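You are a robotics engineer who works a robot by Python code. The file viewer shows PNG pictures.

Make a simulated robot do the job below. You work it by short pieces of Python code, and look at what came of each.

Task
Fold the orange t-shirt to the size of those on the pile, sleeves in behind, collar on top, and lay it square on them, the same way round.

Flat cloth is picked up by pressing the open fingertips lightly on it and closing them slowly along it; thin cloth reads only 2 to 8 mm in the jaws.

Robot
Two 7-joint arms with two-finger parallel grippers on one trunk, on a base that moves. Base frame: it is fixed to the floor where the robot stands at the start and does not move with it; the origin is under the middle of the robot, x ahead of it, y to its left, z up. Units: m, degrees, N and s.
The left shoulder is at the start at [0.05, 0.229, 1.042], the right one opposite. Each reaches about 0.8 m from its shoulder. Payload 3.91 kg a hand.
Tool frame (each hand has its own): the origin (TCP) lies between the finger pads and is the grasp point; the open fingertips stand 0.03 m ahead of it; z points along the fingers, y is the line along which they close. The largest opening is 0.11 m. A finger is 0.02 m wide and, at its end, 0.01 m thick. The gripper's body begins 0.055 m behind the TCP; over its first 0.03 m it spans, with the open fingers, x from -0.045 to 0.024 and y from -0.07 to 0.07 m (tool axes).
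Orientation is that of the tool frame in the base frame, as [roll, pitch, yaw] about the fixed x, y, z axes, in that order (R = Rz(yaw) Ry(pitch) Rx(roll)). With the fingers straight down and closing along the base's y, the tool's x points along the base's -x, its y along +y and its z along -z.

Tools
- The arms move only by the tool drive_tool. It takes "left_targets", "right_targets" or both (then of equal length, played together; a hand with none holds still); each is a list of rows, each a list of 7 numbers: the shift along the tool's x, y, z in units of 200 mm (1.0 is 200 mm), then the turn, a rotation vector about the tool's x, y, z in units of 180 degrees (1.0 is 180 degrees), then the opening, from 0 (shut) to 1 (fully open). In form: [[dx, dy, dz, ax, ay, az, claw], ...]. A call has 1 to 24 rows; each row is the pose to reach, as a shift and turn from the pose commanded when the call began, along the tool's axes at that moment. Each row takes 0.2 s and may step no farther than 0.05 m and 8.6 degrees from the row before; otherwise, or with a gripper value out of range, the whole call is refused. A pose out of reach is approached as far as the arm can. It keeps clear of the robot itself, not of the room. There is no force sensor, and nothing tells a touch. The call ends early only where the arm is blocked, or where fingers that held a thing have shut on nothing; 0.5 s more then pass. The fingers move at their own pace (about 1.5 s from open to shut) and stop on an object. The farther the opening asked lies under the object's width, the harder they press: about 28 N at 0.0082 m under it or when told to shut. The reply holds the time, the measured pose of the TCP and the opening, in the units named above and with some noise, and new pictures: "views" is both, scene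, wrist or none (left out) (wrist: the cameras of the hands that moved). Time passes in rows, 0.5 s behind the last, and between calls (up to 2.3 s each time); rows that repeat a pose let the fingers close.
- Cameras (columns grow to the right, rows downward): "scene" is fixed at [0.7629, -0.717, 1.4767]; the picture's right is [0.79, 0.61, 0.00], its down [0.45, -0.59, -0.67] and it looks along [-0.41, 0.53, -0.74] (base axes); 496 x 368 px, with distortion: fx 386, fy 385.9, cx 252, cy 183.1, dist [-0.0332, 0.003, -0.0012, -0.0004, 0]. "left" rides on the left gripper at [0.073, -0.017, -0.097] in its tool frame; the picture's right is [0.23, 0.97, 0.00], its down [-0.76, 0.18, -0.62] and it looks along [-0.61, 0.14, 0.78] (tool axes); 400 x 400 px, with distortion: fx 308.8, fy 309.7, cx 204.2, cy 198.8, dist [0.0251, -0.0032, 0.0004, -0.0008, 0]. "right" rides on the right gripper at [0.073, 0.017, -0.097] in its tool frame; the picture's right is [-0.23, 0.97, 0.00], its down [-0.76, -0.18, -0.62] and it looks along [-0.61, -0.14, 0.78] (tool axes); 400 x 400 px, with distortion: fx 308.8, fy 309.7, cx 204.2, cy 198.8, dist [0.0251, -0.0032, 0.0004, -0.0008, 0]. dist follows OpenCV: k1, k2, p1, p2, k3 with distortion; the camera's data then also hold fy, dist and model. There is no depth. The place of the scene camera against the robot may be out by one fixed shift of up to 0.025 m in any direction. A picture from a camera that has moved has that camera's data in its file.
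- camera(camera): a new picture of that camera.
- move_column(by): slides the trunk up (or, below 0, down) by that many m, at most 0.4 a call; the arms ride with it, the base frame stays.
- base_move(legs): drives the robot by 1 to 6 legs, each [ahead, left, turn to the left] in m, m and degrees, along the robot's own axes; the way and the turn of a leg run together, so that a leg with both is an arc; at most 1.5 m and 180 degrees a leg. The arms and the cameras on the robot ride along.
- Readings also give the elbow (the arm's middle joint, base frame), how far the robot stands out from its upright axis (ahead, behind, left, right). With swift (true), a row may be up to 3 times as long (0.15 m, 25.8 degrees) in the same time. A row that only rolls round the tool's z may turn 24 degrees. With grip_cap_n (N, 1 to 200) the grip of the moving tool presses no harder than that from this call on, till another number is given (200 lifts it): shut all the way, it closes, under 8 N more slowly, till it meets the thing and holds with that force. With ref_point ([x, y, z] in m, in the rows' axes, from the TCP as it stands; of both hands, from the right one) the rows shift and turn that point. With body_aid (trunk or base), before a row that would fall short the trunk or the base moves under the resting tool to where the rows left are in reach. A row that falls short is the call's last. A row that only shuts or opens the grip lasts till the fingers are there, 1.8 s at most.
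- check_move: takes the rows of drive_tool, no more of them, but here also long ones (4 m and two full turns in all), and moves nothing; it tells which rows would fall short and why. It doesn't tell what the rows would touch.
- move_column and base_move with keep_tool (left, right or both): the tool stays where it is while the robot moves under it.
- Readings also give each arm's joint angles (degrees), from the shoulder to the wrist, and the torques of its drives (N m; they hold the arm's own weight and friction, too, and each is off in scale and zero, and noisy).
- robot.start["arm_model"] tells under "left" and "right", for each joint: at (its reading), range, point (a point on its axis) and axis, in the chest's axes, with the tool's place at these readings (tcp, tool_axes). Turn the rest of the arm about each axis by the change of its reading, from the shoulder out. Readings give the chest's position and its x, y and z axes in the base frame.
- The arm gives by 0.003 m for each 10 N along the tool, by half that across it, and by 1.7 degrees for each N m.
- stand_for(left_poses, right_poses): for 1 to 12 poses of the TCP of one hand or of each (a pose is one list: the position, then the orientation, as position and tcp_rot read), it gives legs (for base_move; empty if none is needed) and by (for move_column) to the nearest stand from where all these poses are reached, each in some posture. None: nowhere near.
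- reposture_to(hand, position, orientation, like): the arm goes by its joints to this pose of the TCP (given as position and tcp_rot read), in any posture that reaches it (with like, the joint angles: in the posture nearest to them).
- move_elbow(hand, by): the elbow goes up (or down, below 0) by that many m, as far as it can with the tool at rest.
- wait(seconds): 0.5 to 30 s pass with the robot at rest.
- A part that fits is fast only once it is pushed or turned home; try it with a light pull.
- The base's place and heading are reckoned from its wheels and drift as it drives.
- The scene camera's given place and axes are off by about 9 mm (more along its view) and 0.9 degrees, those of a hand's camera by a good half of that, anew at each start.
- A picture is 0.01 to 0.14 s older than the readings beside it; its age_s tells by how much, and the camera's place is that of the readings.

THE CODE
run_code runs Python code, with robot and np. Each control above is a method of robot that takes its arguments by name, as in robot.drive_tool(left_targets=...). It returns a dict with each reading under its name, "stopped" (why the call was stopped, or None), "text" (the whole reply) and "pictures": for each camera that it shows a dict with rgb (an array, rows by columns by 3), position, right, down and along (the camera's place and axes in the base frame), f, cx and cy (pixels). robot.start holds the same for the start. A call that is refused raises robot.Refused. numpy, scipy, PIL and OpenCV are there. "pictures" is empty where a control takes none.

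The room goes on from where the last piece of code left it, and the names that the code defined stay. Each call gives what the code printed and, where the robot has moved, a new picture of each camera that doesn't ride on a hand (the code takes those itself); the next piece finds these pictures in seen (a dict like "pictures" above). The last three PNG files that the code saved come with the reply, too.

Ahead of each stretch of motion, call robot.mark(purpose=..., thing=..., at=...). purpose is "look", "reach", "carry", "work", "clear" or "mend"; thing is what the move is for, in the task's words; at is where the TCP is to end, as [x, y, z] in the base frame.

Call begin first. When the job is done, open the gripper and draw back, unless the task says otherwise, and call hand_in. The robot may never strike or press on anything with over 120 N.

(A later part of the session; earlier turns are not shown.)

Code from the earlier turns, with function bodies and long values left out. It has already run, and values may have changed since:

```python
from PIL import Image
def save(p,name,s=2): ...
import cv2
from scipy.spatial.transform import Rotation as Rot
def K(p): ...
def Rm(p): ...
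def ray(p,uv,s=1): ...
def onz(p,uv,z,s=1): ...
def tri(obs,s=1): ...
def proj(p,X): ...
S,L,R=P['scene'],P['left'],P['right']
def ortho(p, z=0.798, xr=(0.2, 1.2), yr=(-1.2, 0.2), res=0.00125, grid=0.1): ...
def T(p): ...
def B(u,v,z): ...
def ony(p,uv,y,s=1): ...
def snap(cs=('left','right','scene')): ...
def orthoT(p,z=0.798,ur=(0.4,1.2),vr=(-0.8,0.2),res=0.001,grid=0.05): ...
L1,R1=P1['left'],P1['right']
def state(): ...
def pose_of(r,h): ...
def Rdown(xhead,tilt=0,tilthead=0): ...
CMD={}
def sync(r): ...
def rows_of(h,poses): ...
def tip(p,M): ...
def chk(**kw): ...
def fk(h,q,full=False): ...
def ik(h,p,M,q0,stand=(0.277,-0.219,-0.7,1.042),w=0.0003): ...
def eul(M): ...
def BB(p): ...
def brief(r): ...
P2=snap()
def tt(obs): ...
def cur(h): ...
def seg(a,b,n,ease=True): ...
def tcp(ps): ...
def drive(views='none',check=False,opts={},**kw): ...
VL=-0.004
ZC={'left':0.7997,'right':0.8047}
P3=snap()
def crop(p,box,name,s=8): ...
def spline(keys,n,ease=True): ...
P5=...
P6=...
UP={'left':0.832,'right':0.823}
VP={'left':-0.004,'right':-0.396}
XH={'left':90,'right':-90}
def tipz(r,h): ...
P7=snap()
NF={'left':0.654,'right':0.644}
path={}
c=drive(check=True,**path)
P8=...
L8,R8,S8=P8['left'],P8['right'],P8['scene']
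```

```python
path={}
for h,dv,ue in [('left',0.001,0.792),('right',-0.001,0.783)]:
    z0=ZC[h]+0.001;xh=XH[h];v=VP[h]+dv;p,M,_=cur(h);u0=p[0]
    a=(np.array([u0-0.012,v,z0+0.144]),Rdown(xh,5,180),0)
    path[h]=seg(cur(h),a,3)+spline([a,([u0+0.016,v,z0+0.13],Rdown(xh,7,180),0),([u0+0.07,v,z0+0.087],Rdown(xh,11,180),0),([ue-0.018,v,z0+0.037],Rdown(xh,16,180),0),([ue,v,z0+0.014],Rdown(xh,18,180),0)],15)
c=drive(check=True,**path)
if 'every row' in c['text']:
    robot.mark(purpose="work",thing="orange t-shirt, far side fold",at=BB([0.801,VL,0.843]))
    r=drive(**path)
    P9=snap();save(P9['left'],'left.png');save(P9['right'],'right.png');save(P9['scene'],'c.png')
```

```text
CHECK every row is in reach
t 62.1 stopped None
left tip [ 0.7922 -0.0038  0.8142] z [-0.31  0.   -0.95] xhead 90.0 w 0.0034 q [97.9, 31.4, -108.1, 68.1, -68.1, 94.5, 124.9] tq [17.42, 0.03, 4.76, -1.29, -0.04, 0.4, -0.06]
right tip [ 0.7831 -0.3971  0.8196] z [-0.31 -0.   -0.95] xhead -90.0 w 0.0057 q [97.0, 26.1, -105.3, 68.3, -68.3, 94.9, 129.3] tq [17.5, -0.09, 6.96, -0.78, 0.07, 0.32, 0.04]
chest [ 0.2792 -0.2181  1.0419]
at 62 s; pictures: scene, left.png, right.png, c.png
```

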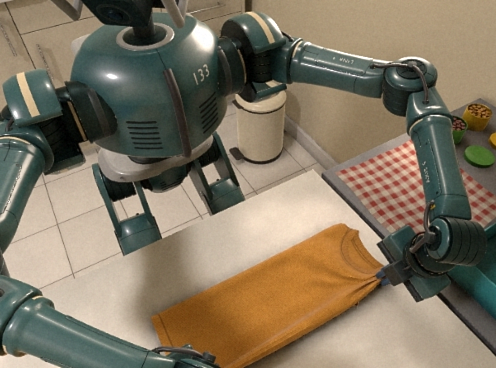

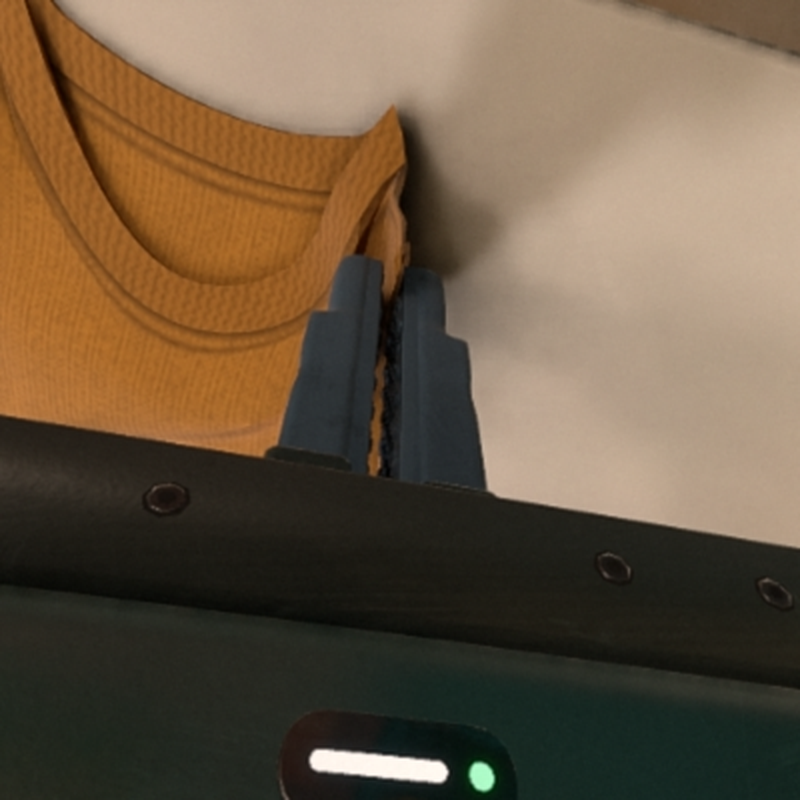

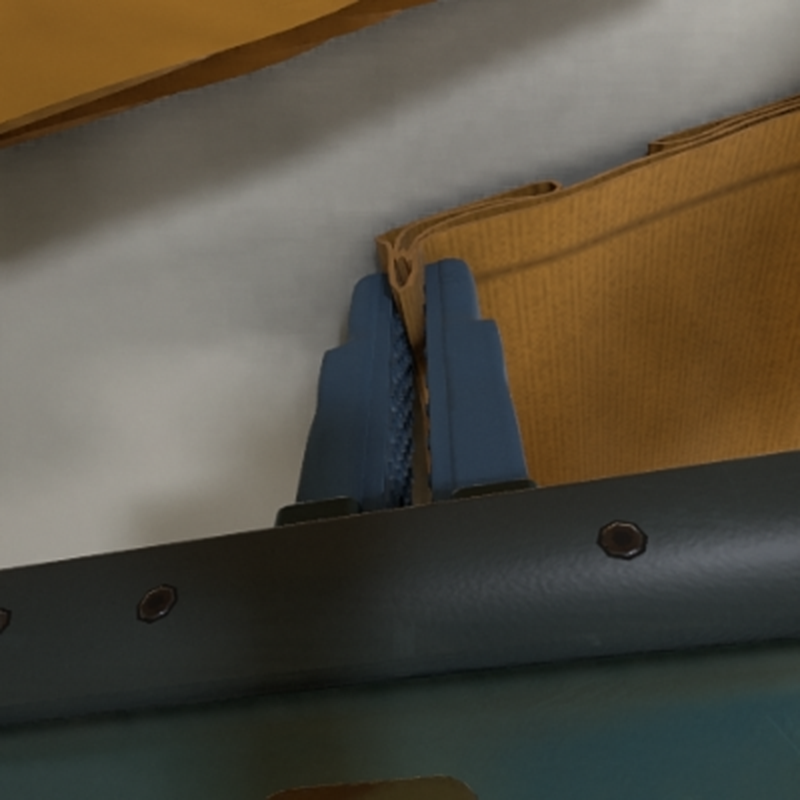

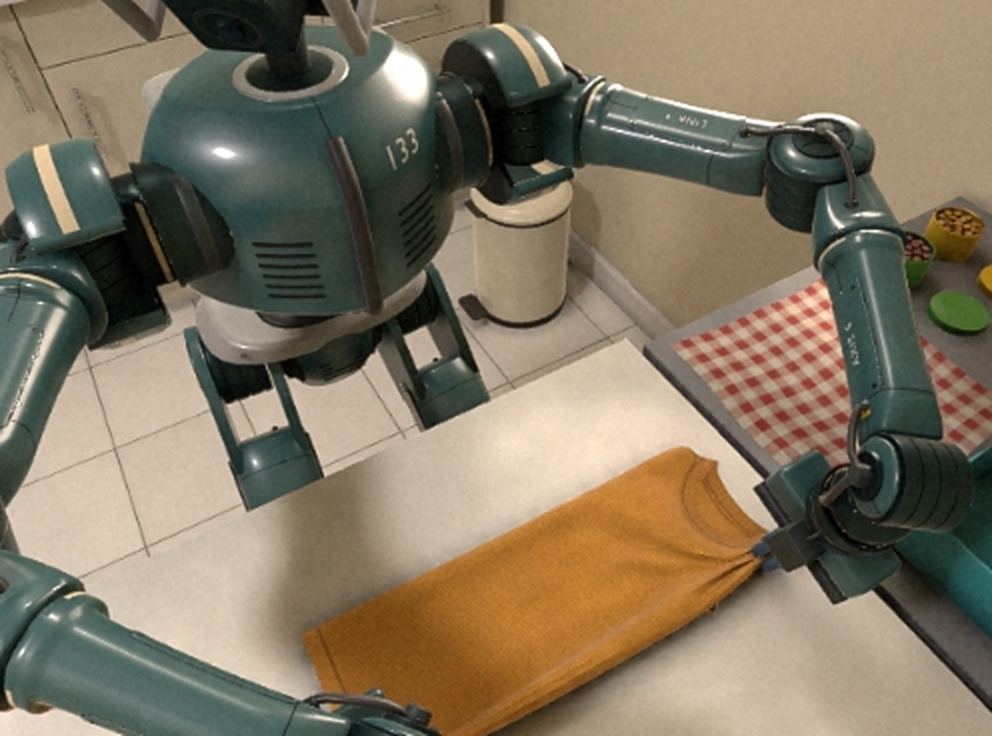

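```python
Image.fromarray(orthoT(P9['scene'],0.805,ur=(0.55,0.95),vr=(-0.5,0.1),res=0.0006)).save('a.png')
Image.fromarray(orthoT(P6['scene'],0.805,ur=(0.55,0.95),vr=(-0.5,0.1),res=0.0006)).save('b.png')
```

```text
at 62 s; pictures: a.png, b.png
```

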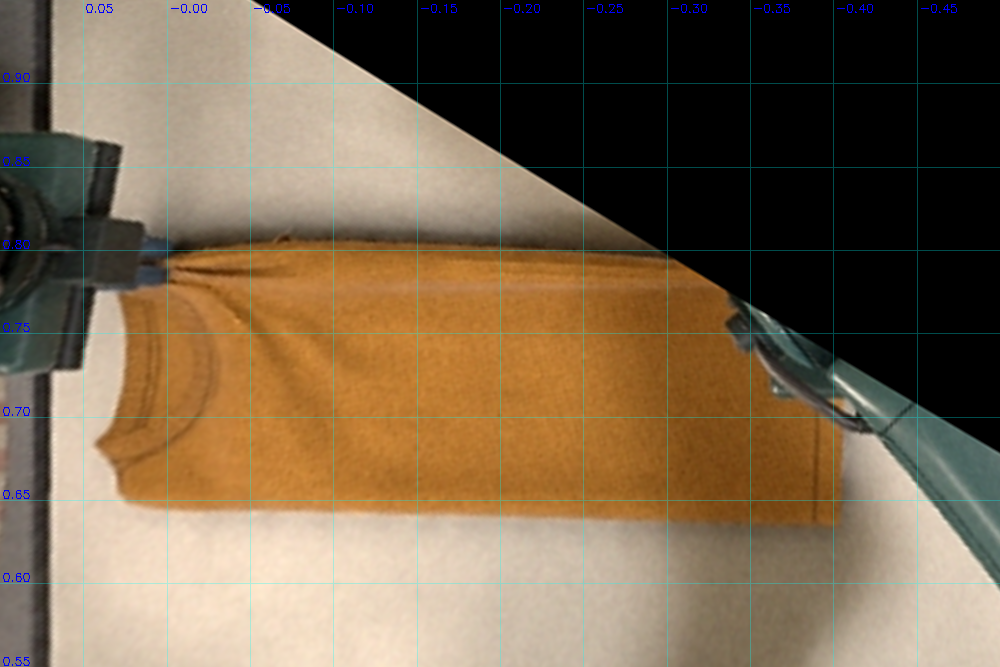

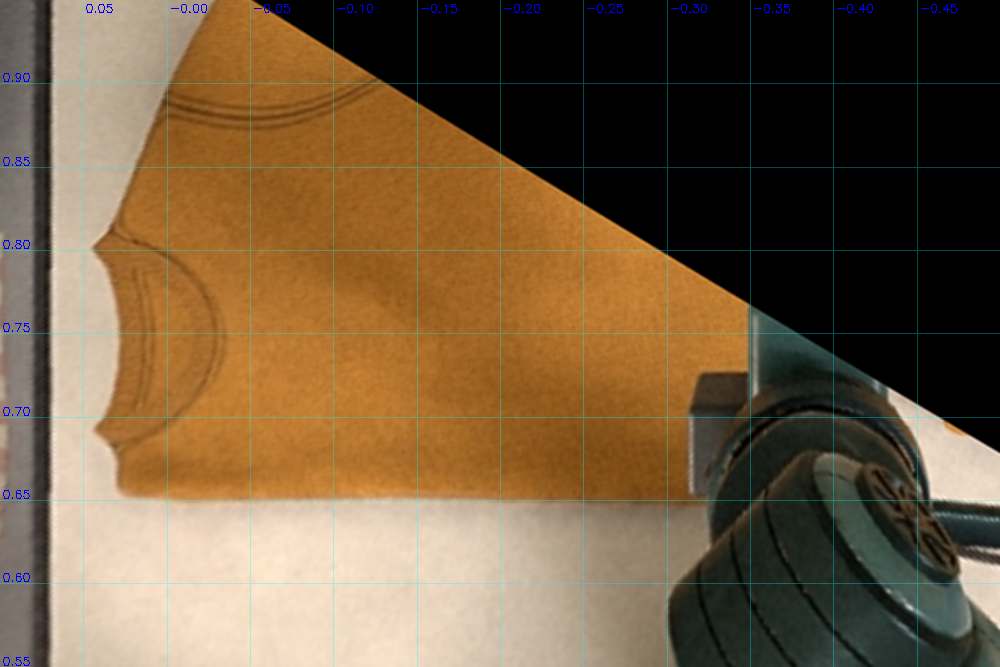

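```python
path={}
for h,sg in [('left',1),('right',-1)]:
    z0=ZC[h]+0.001;xh=XH[h];p,M,_=cur(h);u0,v=p[0],p[1]
    a0=(np.array([u0+0.005,v,z0+0.014]),M,0.0)
    a=(np.array([u0+0.015,v,z0+0.014]),Rdown(xh,16,180),0.24)
    b=(np.array([u0+0.027,v,z0+0.023]),Rdown(xh,12,180),0.34)
    path[h]=[a0]+seg(a0,a,3,False)+seg(a,b,2,False)+spline([b,([u0+0.032,v,z0+0.05],Rdown(xh,8,180),0.42),([u0+0.02,v-sg*0.005,z0+0.10],Rdown(xh,3,180),0.5),([u0-0.02 if h=='left' else u0+0.01,v-sg*0.015,z0+0.15],Rdown(xh),0.6)],8)
c=drive(check=True,**path)
if 'every row' in c['text']:
    robot.mark(purpose="clear",thing="orange t-shirt, far side fold",at=BB([0.772,-0.02,0.98]))
    r=drive(**path);print(r['stands out'])
    P10=snap()
    for c_,n in [('left','a'),('right','b'),('scene','c')]: Image.fromarray(orthoT(P10[c_],0.806,ur=(0.55,0.95),vr=(-0.5,0.1),res=0.0006)).save(n+'.png')
```

```text
CHECK every row is in reach
t 65.5 stopped None
left tip [ 0.7721 -0.0184  0.9511] z [-0. -0. -1.] xhead 90.1 w 0.0669 q [115.9, 40.6, -103.7, 90.2, -70.6, 93.5, 138.8] tq [13.91, -1.48, 4.98, -2.87, -0.04, 0.12, -0.13]
right tip [ 0.7928 -0.3823  0.9562] z [-0.  0. -1.] xhead -90.0 w 0.0673 q [112.2, 30.8, -99.5, 80.8, -71.4, 95.0, 138.4] tq [15.68, -1.89, 7.33, -1.94, 0.04, -0.01, 0.0]
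chest [ 0.2792 -0.2181  1.042 ]
[0.57, 0.3, 0.48, 0.44]
at 66 s; pictures: scene, a.png, b.png, c.png
```

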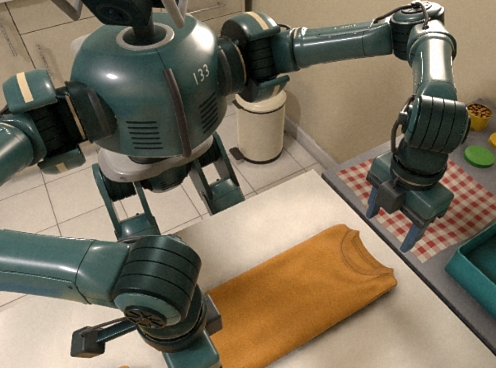

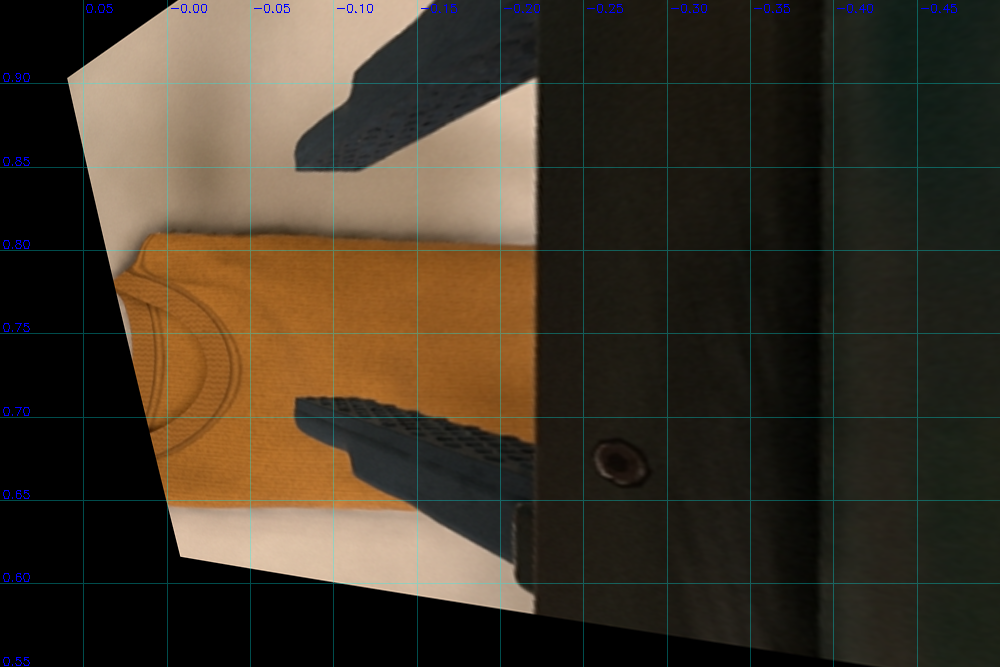

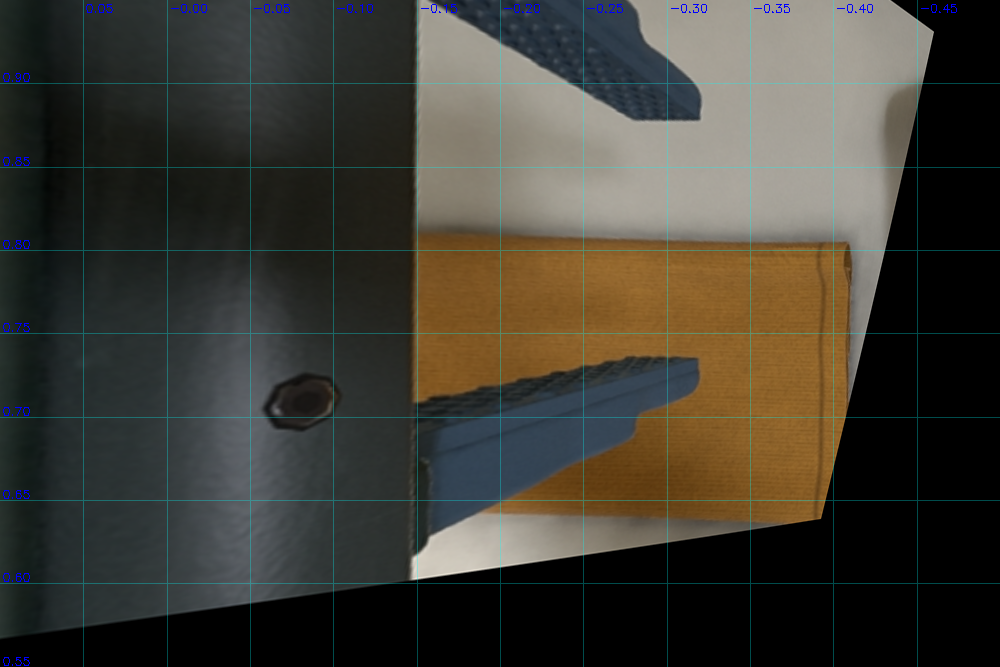

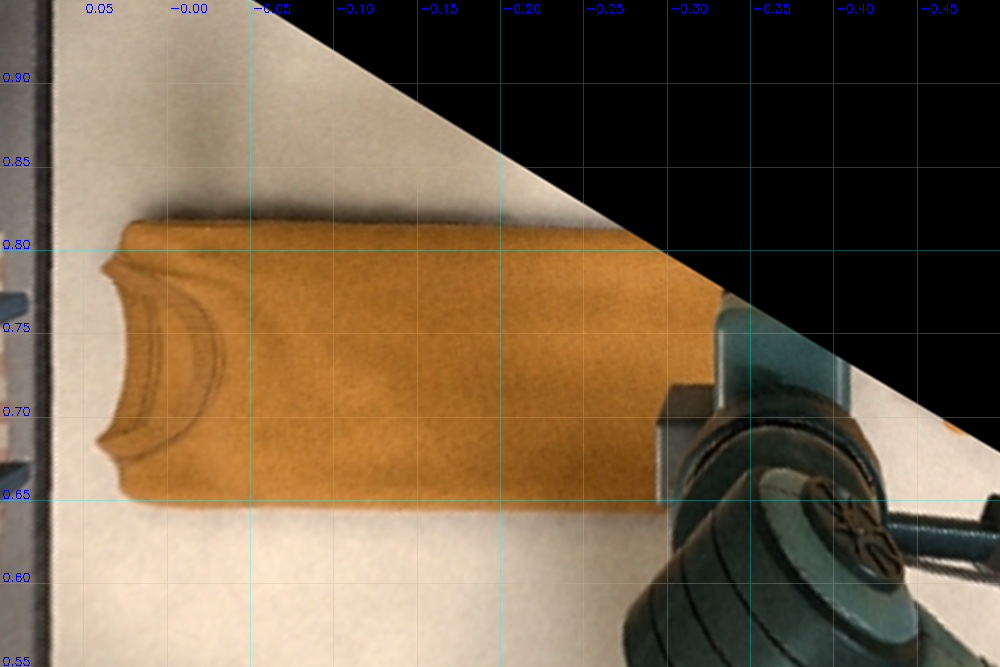

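```python
def zoom(p,box,s):
    im=Image.fromarray(p['rgb']).crop(box);a=np.array(im.resize((im.width*s,im.height*s),Image.BICUBIC))
    a=np.clip(255*(a/255.)**0.75,0,255).astype(np.uint8)
    for x in range((box[0]//10+1)*10,box[2],10):
        cv2.line(a,(int((x-box[0]+.5)*s),0),(int((x-box[0]+.5)*s),6),(0,255,255),1);cv2.putText(a,str(x),(int((x-box[0])*s)-8,18),0,0.35,(0,255,255),1)
    for y in range((box[1]//10+1)*10,box[3],10):
        cv2.line(a,(0,int((y-box[1]+.5)*s)),(6,int((y-box[1]+.5)*s)),(0,255,255),1);cv2.putText(a,str(y),(8,int((y-box[1]+.5)*s)+4),0,0.35,(0,255,255),1)
    return a
Image.fromarray(np.hstack([zoom(L1,(0,0,100,180),5),zoom(R,(0,160,100,340),5)])).save('a.png')
Image.fromarray(np.vstack([zoom(P3['right'],(0,0,200,70),5),zoom(P8['right'],(0,0,200,70),5),zoom(P5['right'],(0,0,200,40),5)])).save('b.png')
Image.fromarray(zoom(R1,(150,115,320,265),6)).save('c.png')
```

```text
at 66 s; pictures: a.png, b.png, c.png
```

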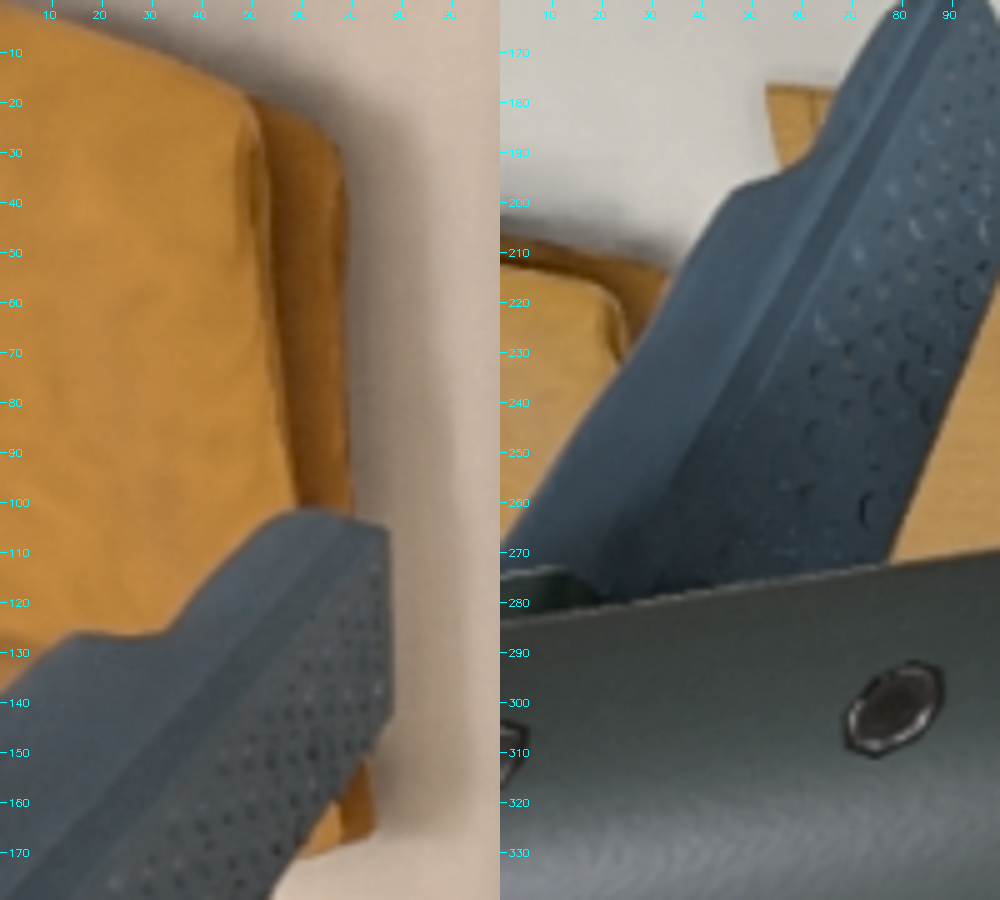

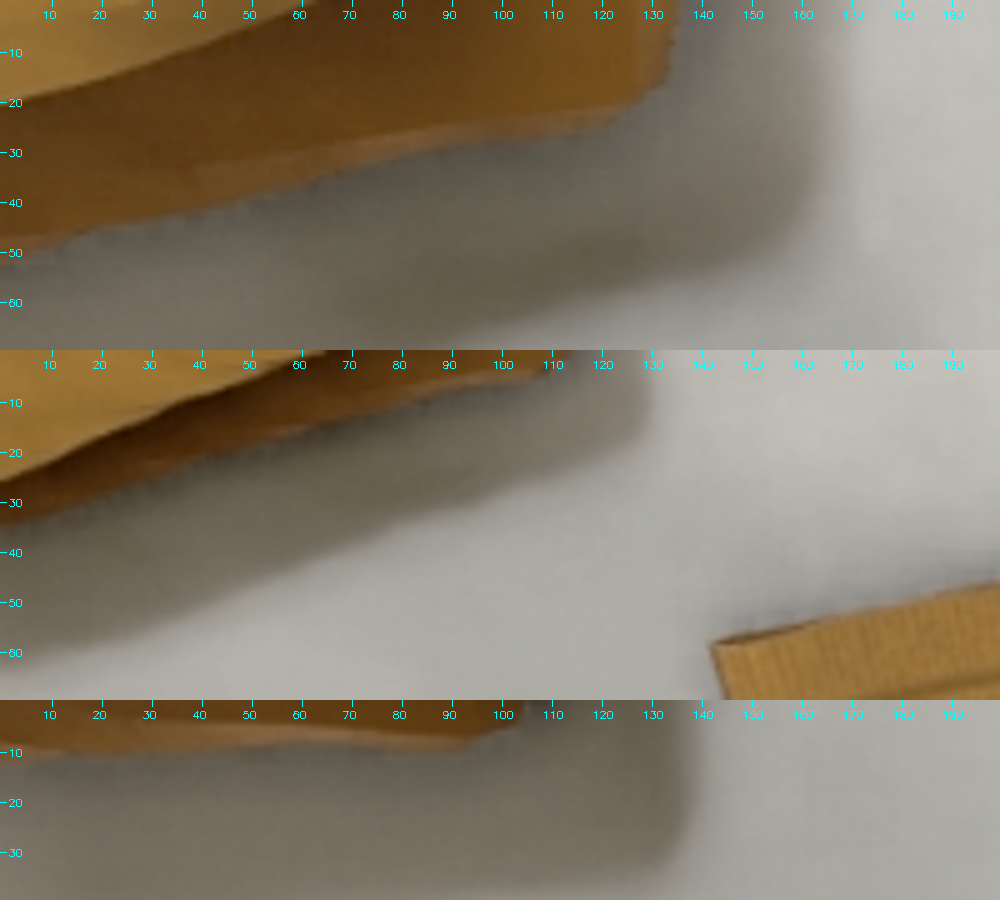

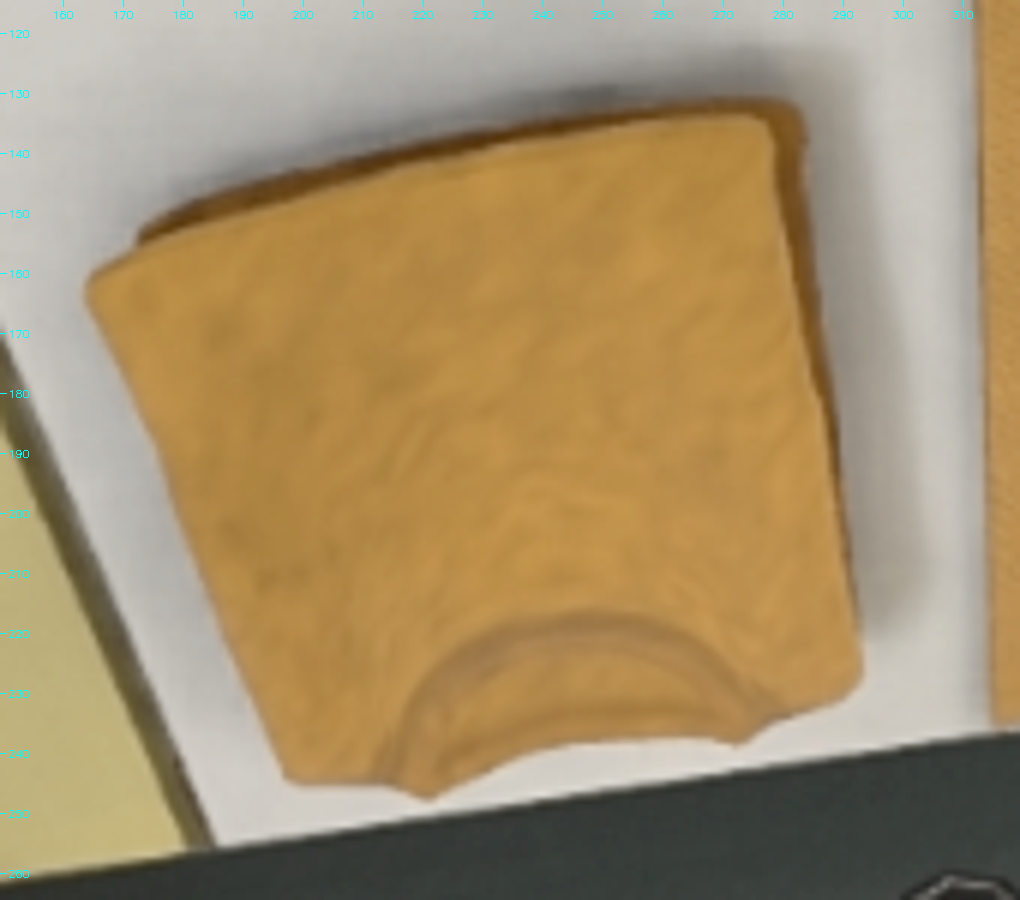

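```python
def t1(obs):
    x,e=tri(obs,1);return T(x),e
print('top NL',t1([(R1,(276.5,135)),(R,(21.5,217)),(L1,(49.5,20))]),t1([(R1,(276.5,135)),(R,(21.5,217))]))
print('top FL',t1([(R1,(292.5,228.5)),(L1,(67,168))]))
print('low NL',t1([(R1,(282,132.5)),(P3['right'],(131,18)),(L1,(66,27.5))]),t1([(R1,(282,132.5)),(P3['right'],(131,18))]))
print('scene',t1([(R1,(282,132.5)),(S,(127.5,366))]))
for z in [0.82,0.825,0.83]:
    c={n:T(onz(R1,uv,z)) for n,uv in dict(NL=(277,134.5),NR=(163.5,162),FR=(197,244.5),FL=(293.5,229),CR=(221,247.5),CL=(272.5,238.5),NM=(222,140),ML=(284.5,180),MR=(180,200)).items()}
    print(z,{k:v[:2].round(3) for k,v in c.items()})
Image.fromarray(orthoT(R1,0.825,ur=(0.65,0.97),vr=(-0.7,-0.38),res=0.0004,grid=0.02)).save('a.png')
print('knee',ony(S,(100+660/4,685/4),0.10),ony(S,(100+660/4,685/4),0.07),ony(S,(100+745/4,645/4),0.19))
```

```text
top NL (array([ 0.709 , -0.462 ,  0.8177]), [0.0029, 0.0016, 0.0035]) (array([ 0.7047, -0.4604,  0.8208]), [0.0005, 0.0005])
top FL (array([ 0.893 , -0.4513,  0.8302]), [0.0019, 0.0019])
low NL (array([ 0.7163, -0.4517,  0.8008]), [0.0033, 0.0026, 0.0037]) (array([ 0.714 , -0.4515,  0.8015]), [0.0023, 0.0023])
scene (array([ 0.702 , -0.4588,  0.8256]), [0.0061, 0.0061])
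0.82 {'NL': array([ 0.705, -0.459]), 'NR': array([ 0.71 , -0.633]), 'FR': array([ 0.901, -0.629]), 'FL': array([ 0.903, -0.448]), 'CR': array([ 0.92 , -0.586]), 'CL': array([ 0.918, -0.487]), 'NM': array([ 0.695, -0.538]), 'ML': array([ 0.789, -0.455]), 'MR': array([ 0.788, -0.63 ])}
0.825 {'NL': array([ 0.702, -0.46 ]), 'NR': array([ 0.707, -0.632]), 'FR': array([ 0.895, -0.628]), 'FL': array([ 0.897, -0.448]), 'CR': array([ 0.914, -0.585]), 'CL': array([ 0.913, -0.488]), 'NM': array([ 0.692, -0.538]), 'ML': array([ 0.785, -0.456]), 'MR': array([ 0.784, -0.629])}
0.83 {'NL': array([ 0.699, -0.461]), 'NR': array([ 0.705, -0.63 ]), 'FR': array([ 0.89 , -0.626]), 'FL': array([ 0.892, -0.449]), 'CR': array([ 0.909, -0.585]), 'CL': array([ 0.908, -0.488]), 'NM': array([ 0.689, -0.538]), 'ML': array([ 0.781, -0.456]), 'MR': array([ 0.781, -0.627])}
knee [0.1931 0.1    0.4382] [0.214  0.07   0.4763] [0.2272 0.19   0.4406]
at 66 s; pictures: a.png
```

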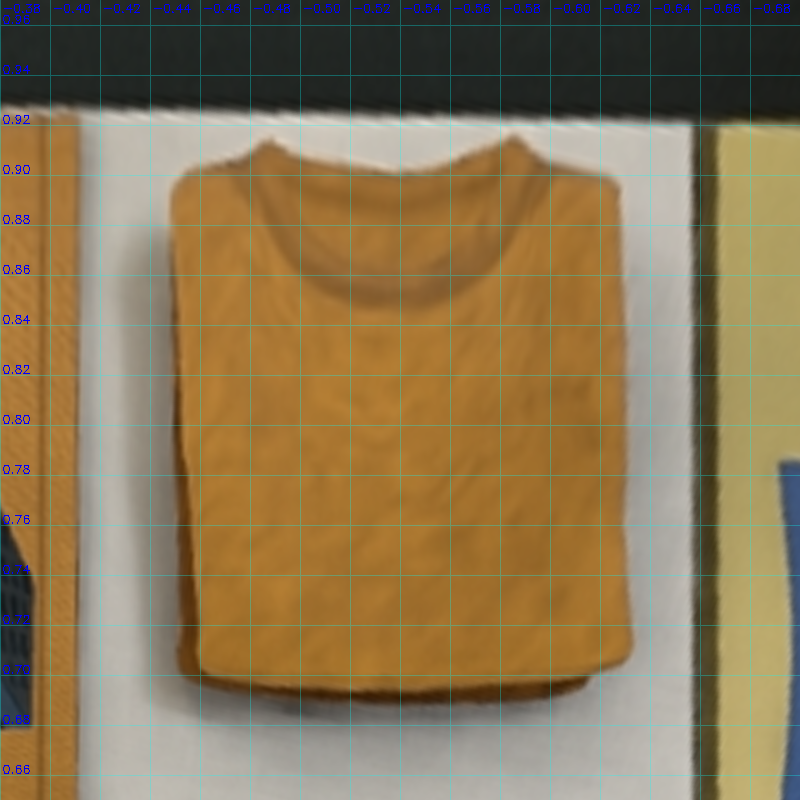

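```python
print('leg',T(onz(R,(140,25),0,2)),[T(onz(R,(0,95),z,2)).round(3) for z in (0.2,0.3,0.4,0.5)])
print('leg left',T(onz(R,(514,78),0,2)),[T(onz(R,(593,241),z,2)).round(3) for z in (0.4,0.5,0.6)])
def pair(c,head,tf=0,sep=0.136,tl=16,tr=0):
    """ridge centre c (fingertips), head = heading of the collar side, tf = fingers' tilt toward the collar side"""
    a=np.radians(head);f=np.array([np.cos(a),np.sin(a),0]);l=np.array([-f[1],f[0],0])
    Rf=Rot.from_rotvec(np.cross([0,0,-1.],f)*np.radians(tf)).as_matrix()
    c=np.array(c,float)
    return {'left':(c+l*sep/2+[0,0,-0.0025],Rf@Rdown(head-90,tl,head-90)),'right':(c-l*sep/2+[0,0,0.0025],Rf@Rdown(head-90,tr,head+90))}
def test(seq,q0):
    for h in ['left','right']:
        q=np.array(q0[h])
        for st_,a in seq:
            p,M=pair(*a)[h];q,e,el=ik(h,tip(p,M),M,q,st_);print(h,st_,a,q.round(0),round(e,4),el.round(2))
q0={h:r[h+'_joint angles'] for h in ['left','right']}
s0=(0.279,-0.218,-0.7,1.042);s1=(0.279,-0.218,-0.7,1.19)
for s2 in [(0.279,-0.36,-0.7,1.19),(0.279,-0.34,-15,1.19)]:
    test([(s0,([0.728,-0.19,0.805],88.5)),(s0,([0.728,-0.19,0.92],88.5)),(s1,([0.728,-0.19,1.07],88.5)),(s2,([0.76,-0.35,1.07],80)),(s2,([0.83,-0.46,1.07],45,10)),(s2,([0.90,-0.54,1.05],2,25)),(s2,([0.82,-0.543,0.94],2,30)),(s2,([0.725,-0.546,0.845],2,35))],q0)
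```

```text
leg [ 0.5319 -0.6237  0.    ] [array([ 0.62 , -0.773,  0.2  ]), array([ 0.588, -0.717,  0.3  ]), array([ 0.557, -0.662,  0.4  ]), array([ 0.525, -0.606,  0.5  ])]
leg left [0.5151 0.0262 0.    ] [array([0.63 , 0.117, 0.4  ]), array([0.59 , 0.078, 0.5  ]), array([0.55, 0.04, 0.6 ])]
left (0.279, -0.218, -0.7, 1.042) ([0.728, -0.19, 0.805], 88.5) [ 105.   20. -110.  121. -102.   73.  102.] 0.0 [0.62 0.1  1.11]
left (0.279, -0.218, -0.7, 1.042) ([0.728, -0.19, 0.92], 88.5) [116.  23. -98. 119. -84.  82.  94.] 0.0 [0.6  0.11 1.17]
left (0.279, -0.218, -0.7, 1.19) ([0.728, -0.19, 1.07], 88.5) [116.  23. -97. 119. -84.  82.  94.] 0.0 [0.6  0.11 1.32]
left (0.279, -0.36, -0.7, 1.19) ([0.76, -0.35, 1.07], 80) [114.  23. -98. 113. -85.  81.  80.] 0.0 [ 0.6  -0.03  1.3 ]
left (0.279, -0.36, -0.7, 1.19) ([0.83, -0.46, 1.07], 45, 10) [109.   9. -98.  87. -88.  78.  33.] 0.0 [ 0.63 -0.11  1.29]
left (0.279, -0.36, -0.7, 1.19) ([0.9, -0.54, 1.05], 2, 25) [100.  -2. -98.  57. -91.  63. -29.] 0.0 [ 0.64 -0.17  1.24]
left (0.279, -0.36, -0.7, 1.19) ([0.82, -0.543, 0.94], 2, 30) [  92.    4. -105.   84. -118.   57.    1.] 0.0 [ 0.64 -0.14  1.2 ]
left (0.279, -0.36, -0.7, 1.19) ([0.725, -0.546, 0.845], 2, 35) [  80.    2. -113.   98. -145.   66.   25.] 0.0 [ 0.64 -0.14  1.13]
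right (0.279, -0.218, -0.7, 1.042) ([0.728, -0.19, 0.805], 88.5) [  95.    2. -101.   65.  -81.   82.   63.] 0.0 [ 0.64 -0.44  1.06]
right (0.279, -0.218, -0.7, 1.042) ([0.728, -0.19, 0.92], 88.5) [105.   1. -95.  62. -75.  93.  61.] 0.0 [ 0.63 -0.44  1.12]
right (0.279, -0.218, -0.7, 1.19) ([0.728, -0.19, 1.07], 88.5) [105.   1. -95.  61. -75.  93.  61.] 0.0 [ 0.63 -0.44  1.27]
right (0.279, -0.36, -0.7, 1.19) ([0.76, -0.35, 1.07], 80) [105.   2. -96.  55. -75.  94.  62.] 0.0 [ 0.63 -0.58  1.27]
right (0.279, -0.36, -0.7, 1.19) ([0.83, -0.46, 1.07], 45, 10) [104.  25. -97.  65. -77.  85.  84.] 0.0 [ 0.61 -0.71  1.26]
right (0.279, -0.36, -0.7, 1.19) ([0.9, -0.54, 1.05], 2, 25) [ 103.   42. -100.   82.  -95.   71.  129.] 0.0 [ 0.56 -0.78  1.24]
right (0.279, -0.36, -0.7, 1.19) ([0.82, -0.543, 0.94], 2, 30) [  93.   55. -104.  108. -118.   61.  150.] 0.0 [ 0.52 -0.83  1.2 ]
right (0.279, -0.36, -0.7, 1.19) ([0.725, -0.546, 0.845], 2, 35) [  71.   64. -104.  124. -152.   58.  169.] 0.0 [ 0.46 -0.86  1.14]
left (0.279, -0.218, -0.7, 1.042) ([0.728, -0.19, 0.805], 88.5) [ 105.   20. -110.  121. -102.   73.  102.] 0.0 [0.62 0.1  1.11]
left (0.279, -0.218, -0.7, 1.042) ([0.728, -0.19, 0.92], 88.5) [116.  23. -98. 119. -84.  82.  94.] 0.0 [0.6  0.11 1.17]
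left (0.279, -0.218, -0.7, 1.19) ([0.728, -0.19, 1.07], 88.5) [116.  23. -97. 119. -84.  82.  94.] 0.0 [0.6  0.11 1.32]
left (0.279, -0.34, -15, 1.19) ([0.76, -0.35, 1.07], 80) [ 117.   37. -100.  123.  -85.   84.   90.] 0.0 [ 0.66 -0.03  1.3 ]
left (0.279, -0.34, -15, 1.19) ([0.83, -0.46, 1.07], 45, 10) [ 112.   24. -101.   99.  -89.   80.   43.] 0.0 [ 0.68 -0.1   1.29]
left (0.279, -0.34, -15, 1.19) ([0.9, -0.54, 1.05], 2, 25) [ 104.   17. -103.   75.  -95.   63.  -15.] 0.0 [ 0.69 -0.14  1.26]
left (0.279, -0.34, -15, 1.19) ([0.82, -0.543, 0.94], 2, 30) [  95.   19. -108.   96. -122.   61.   13.] 0.0 [ 0.7  -0.13  1.21]
left (0.279, -0.34, -15, 1.19) ([0.725, -0.546, 0.845], 2, 35) [  82.   12. -115.  106. -147.   72.   35.] 0.0 [ 0.69 -0.16  1.14]
right (0.279, -0.218, -0.7, 1.042) ([0.728, -0.19, 0.805], 88.5) [  95.    2. -101.   65.  -81.   82.   63.] 0.0 [ 0.64 -0.44  1.06]
right (0.279, -0.218, -0.7, 1.042) ([0.728, -0.19, 0.92], 88.5) [105.   1. -95.  62. -75.  93.  61.] 0.0 [ 0.63 -0.44  1.12]
right (0.279, -0.218, -0.7, 1.19) ([0.728, -0.19, 1.07], 88.5) [105.   1. -95.  61. -75.  93.  61.] 0.0 [ 0.63 -0.44  1.27]
right (0.279, -0.34, -15, 1.19) ([0.76, -0.35, 1.07], 80) [102. -20. -90.  31. -81.  97.  46.] 0.0068 [ 0.57 -0.53  1.25]
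right (0.279, -0.34, -15, 1.19) ([0.83, -0.46, 1.07], 45, 10) [100.  -1. -89.  36. -81.  89.  67.] 0.0 [ 0.57 -0.63  1.24]
right (0.279, -0.34, -15, 1.19) ([0.9, -0.54, 1.05], 2, 25) [ 97.  19. -91.  61. -95.  72. 116.] 0.0 [ 0.53 -0.73  1.23]
right (0.279, -0.34, -15, 1.19) ([0.82, -0.543, 0.94], 2, 30) [  87.   36.  -96.   93. -115.   61.  138.] 0.0 [ 0.48 -0.8   1.17]
right (0.279, -0.34, -15, 1.19) ([0.725, -0.546, 0.845], 2, 35) [  71.   48.  -99.  112. -144.   55.  156.] 0.0 [ 0.42 -0.84  1.12]
at 66 s; pictures: none, as the robot has not moved
```

```python
def toolframe(pc,h):
    # tool pose from that hand's camera data
    Rc=np.array([[0.23,0.97,0],[-0.76,0.18,-0.62],[-0.61,0.14,0.78]]) if h=='left' else np.array([[-0.23,0.97,0],[-0.76,-0.18,-0.62],[-0.61,-0.14,0.78]])
    M=Rot.from_matrix(Rm(pc).T@Rc).as_matrix();o=np.array([0.073,-0.017 if h=='left' else 0.017,-0.097])
    return pc['position']-M@o,M
ims=[]
for PP in [P8,P5,P2]:
    p,M=toolframe(PP['right'],'right');sc=PP['scene'];box=(0,130,220,368)
    im=cv2.resize(sc['rgb'][box[1]:box[3],box[0]:box[2]],None,fx=3,fy=3,interpolation=cv2.INTER_CUBIC)
    for X,col in [([0.073,0.017,-0.097],(255,0,0)),([0.10,0.017,-0.13],(255,255,0)),([0.13,0.017,-0.16],(0,255,0)),([0,0,0.03],(255,0,255)),([0,0,-0.19],(255,0,255)),([-0.045,0,-0.07],(0,255,255))]:
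        uv=(proj(sc,p+M@np.array(X))[0]-box[:2]+0.5)*3;cv2.circle(im,tuple(int(a) for a in uv),3,col,-1)
    ims.append(im)
Image.fromarray(np.hstack(ims)).save('a.png')
obs=[]
for PP,uv in [(P8,(75,478)),(P5,(162,585)),(P3,(192,655)),(P2,(122,548)),(P10,(172,682))]:
    p,M=toolframe(PP['right'],'right');q=dict(PP['scene'])
    q['position']=M.T@(q['position']-p)
    for k in ['right','down','along']: q[k]=M.T@q[k]
    obs.append((q,uv))
print(tri(obs,2))
```

```text
(array([ 0.0781,  0.0186, -0.1151]), [0.0006, 0.0005, 0.0013, 0.0014, 0.0003])
at 66 s; pictures: a.png
```

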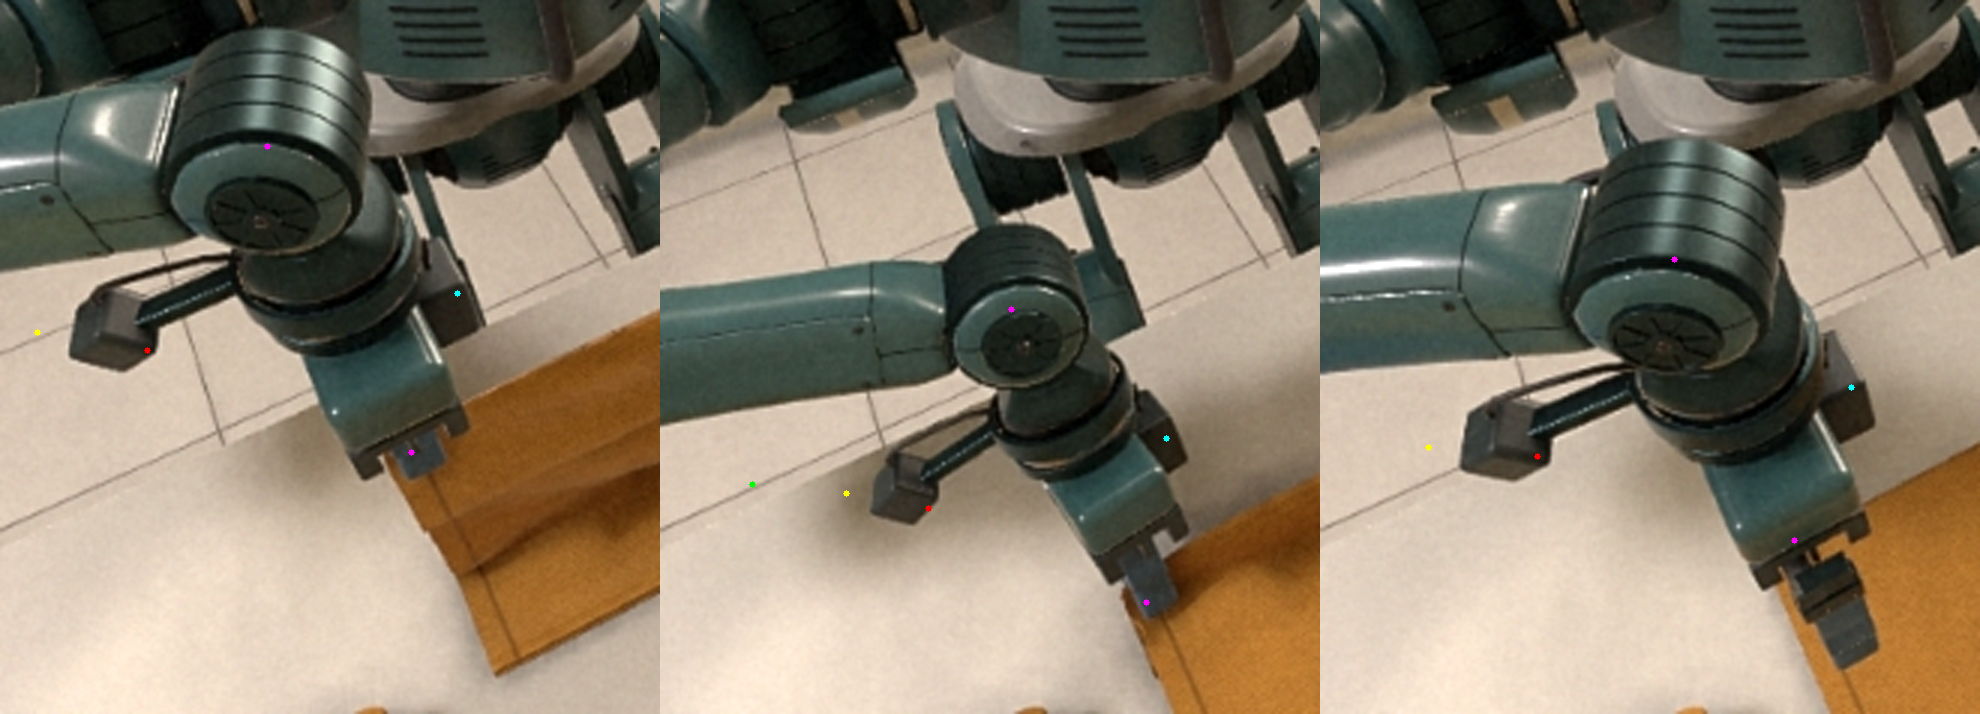

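```python
HEAD=88.5;SEP=0.130
c0=np.array([0.728,-0.195,0.805])
def pairg(c,head,tf,g,sep=None,tl=16):
    d=pair(c,head,tf,SEP if sep is None else sep,tl)
    d['left']=(d['left'][0]+[0,0,0.0012],d['left'][1])     # leaning fingertip touches with its edge
    return {h:(d[h][0],d[h][1],g) for h in d}
G=0.64
A=pairg(c0+[0,0,0.075],HEAD,0,G,sep=0.16);Bq=pairg(c0+[0,0,0.018],HEAD,0,G);C=pairg(c0+[0,0,-0.001],HEAD,0,G)
path={h:spline([cur(h),A[h],Bq[h]],19)+seg(Bq[h],C[h],3) for h in A}
def steps(h,ps):
    prev=CMD[h];o=[]
    for p,M,g in tcp(ps):
        o.append((np.linalg.norm(p-prev[0]),np.degrees(Rot.from_matrix(prev[1].T@M).magnitude())));prev=(p,M)
    return np.array(o).max(0)
def mind(path):
    # least gap between simple point models of the two hands
    pts=np.array([[0.078,-0.017,-0.115,0.022],[0,0,-0.07,0.03],[0,0.05,-0.07,0.025],[0,-0.05,-0.07,0.025],[-0.03,0,-0.075,0.022],[0,0,-0.13,0.045],[0,0,-0.19,0.055]])
    out=[]
    for a,b in zip(tcp(path['left']),tcp(path['right'])):
        pa=a[0]+pts[:,:3]@a[1].T;pb=b[0]+(pts[:,:3]*[1,-1,1])@b[1].T
        out.append((np.linalg.norm(pa[:,None]-pb[None],axis=2)-pts[:,3][:,None]-pts[:,3][None]).min())
    return np.round(out,3)
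print([steps(h,path[h]) for h in path],mind(path),C['left'][0],C['right'][0])
c=drive(check=True,**path)
```

```text
[array([0.0233, 8.0671]), array([0.0201, 7.9252])] [0.232 0.205 0.175 0.144 0.116 0.082 0.058 0.049 0.056 0.071 0.069 0.063
 0.06  0.059 0.055 0.049 0.042 0.035 0.03  0.03  0.03  0.03 ] [ 0.663  -0.1933  0.8027] [ 0.793  -0.1967  0.8065]
CHECK every row is in reach
at 66 s; pictures: scene
```

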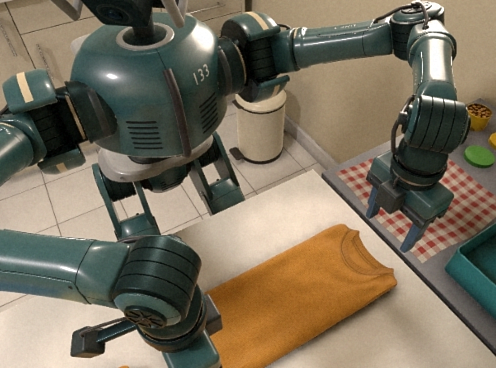

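```python
robot.mark(purpose="reach",thing="orange t-shirt, middle fold line",at=BB(tip(*C['left'][:2])))
r=drive(**path)
give={h:tipz(r,h)-cur(h)[0][2] for h in UP};print(give)
P11=snap();save(P11['left'],'left.png');save(P11['right'],'right.png');save(P11['scene'],'c.png')
```

```text
t 70.2 stopped None
left tip [ 0.6639 -0.1935  0.8049] z [ 0.28 -0.   -0.96] xhead -1.6 w 0.0695 q [104.3, 19.6, -108.8, 120.2, -101.6, 74.3, 101.8] tq [10.39, -0.48, 3.37, -0.37, -0.04, -0.2, 0.03]
right tip [ 0.7925 -0.197   0.8085] z [-0. -0. -1.] xhead -1.6 w 0.0699 q [93.7, 3.3, -98.8, 67.0, -83.2, 83.8, 63.7] tq [14.56, 0.43, 5.8, -0.55, -0.03, -0.26, 0.0]
chest [ 0.2788 -0.2183  1.0423]
{'left': np.float64(0.002191584333738894), 'right': np.float64(0.0020000913851331292)}
at 70 s; pictures: scene, left.png, right.png, c.png
```

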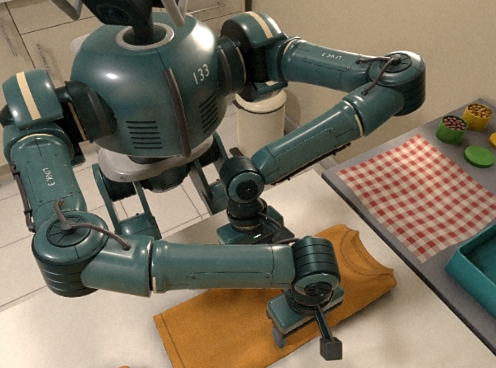

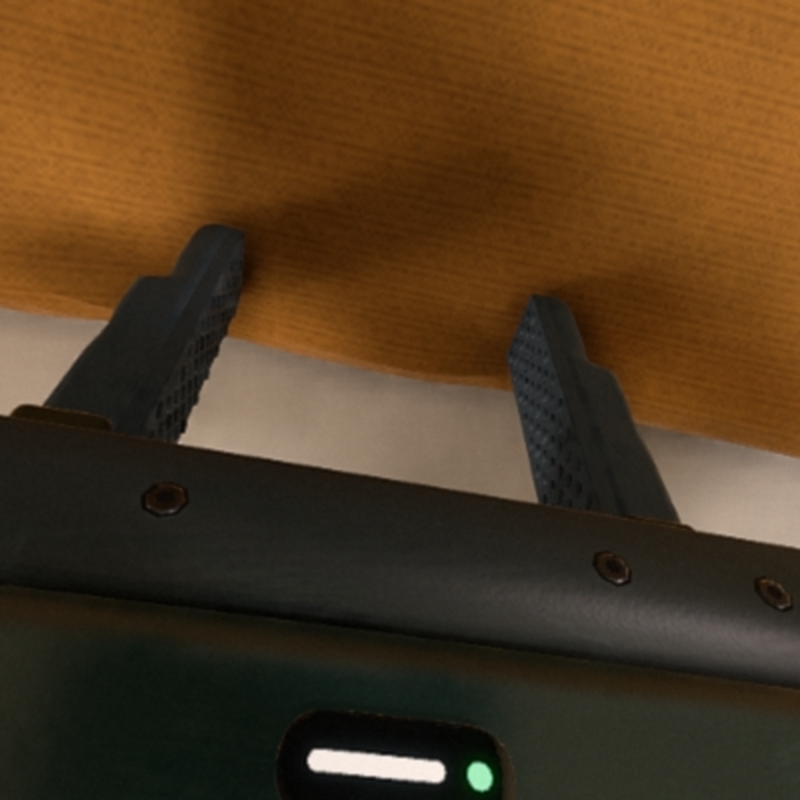

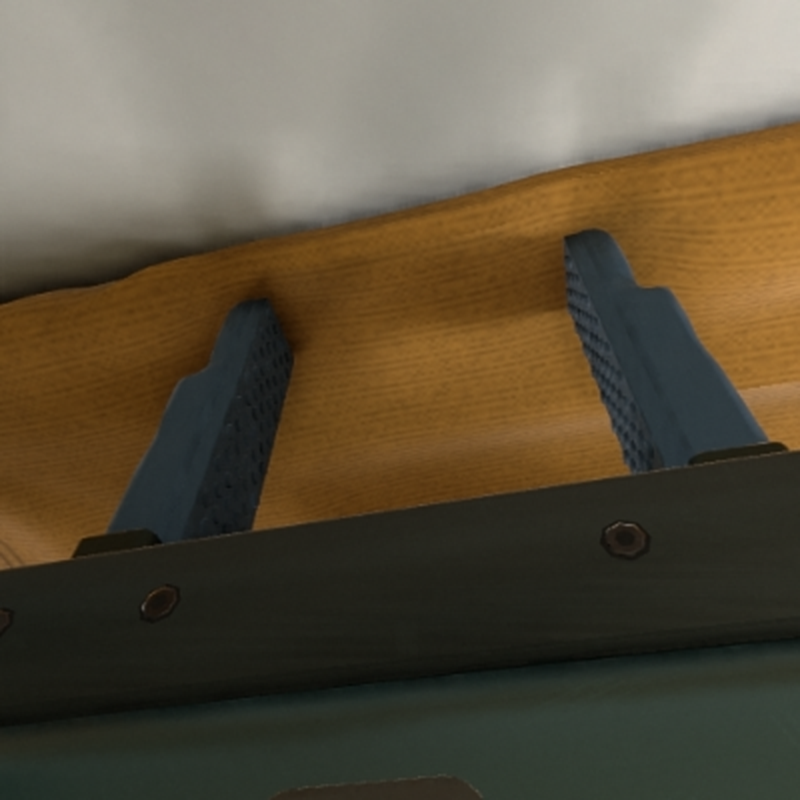

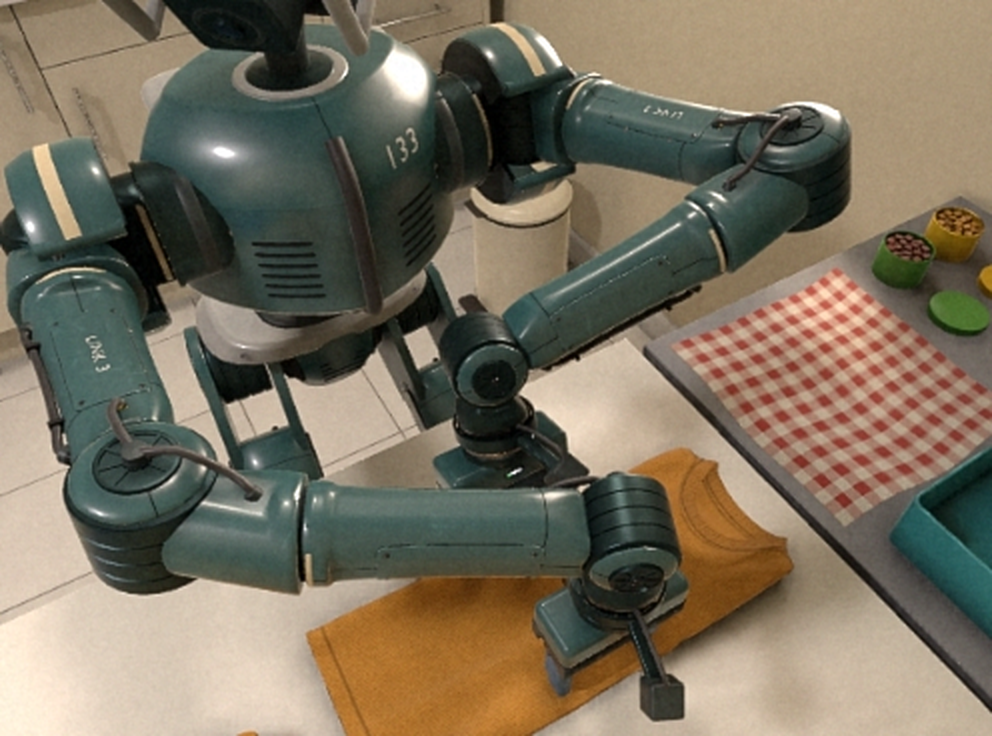

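```python
path={}
for h in UP:
    p,M,g=cur(h);p2=p+[0,0,-0.0012]
    a=(p2,M,0.61);path[h]=[a]+seg(a,(p2,M,0.06),10,False)+[(p2,M,0.0)]
robot.mark(purpose="work",thing="orange t-shirt, middle fold",at=BB(tip(*C['left'][:2])))
r=drive(**path)
P12=snap();save(P12['left'],'left.png');save(P12['right'],'right.png');save(P12['scene'],'c.png')
```

```text
t 75.3 stopped None
left tip [ 0.6635 -0.1941  0.8047] z [ 0.28 -0.01 -0.96] xhead -1.4 w 0.008 q [104.1, 19.9, -108.6, 120.5, -102.0, 74.0, 102.0] tq [9.25, 0.21, 2.46, 0.24, 0.11, 0.14, -0.05]
right tip [ 0.793  -0.1964  0.8088] z [ 0.    0.01 -1.  ] xhead -1.4 w 0.008 q [93.7, 3.6, -98.6, 67.2, -83.3, 83.3, 63.5] tq [13.66, 1.1, 4.93, -0.68, -0.19, -0.16, 0.01]
chest [ 0.2783 -0.2179  1.0421]
at 75 s; pictures: scene, left.png, right.png, c.png
```

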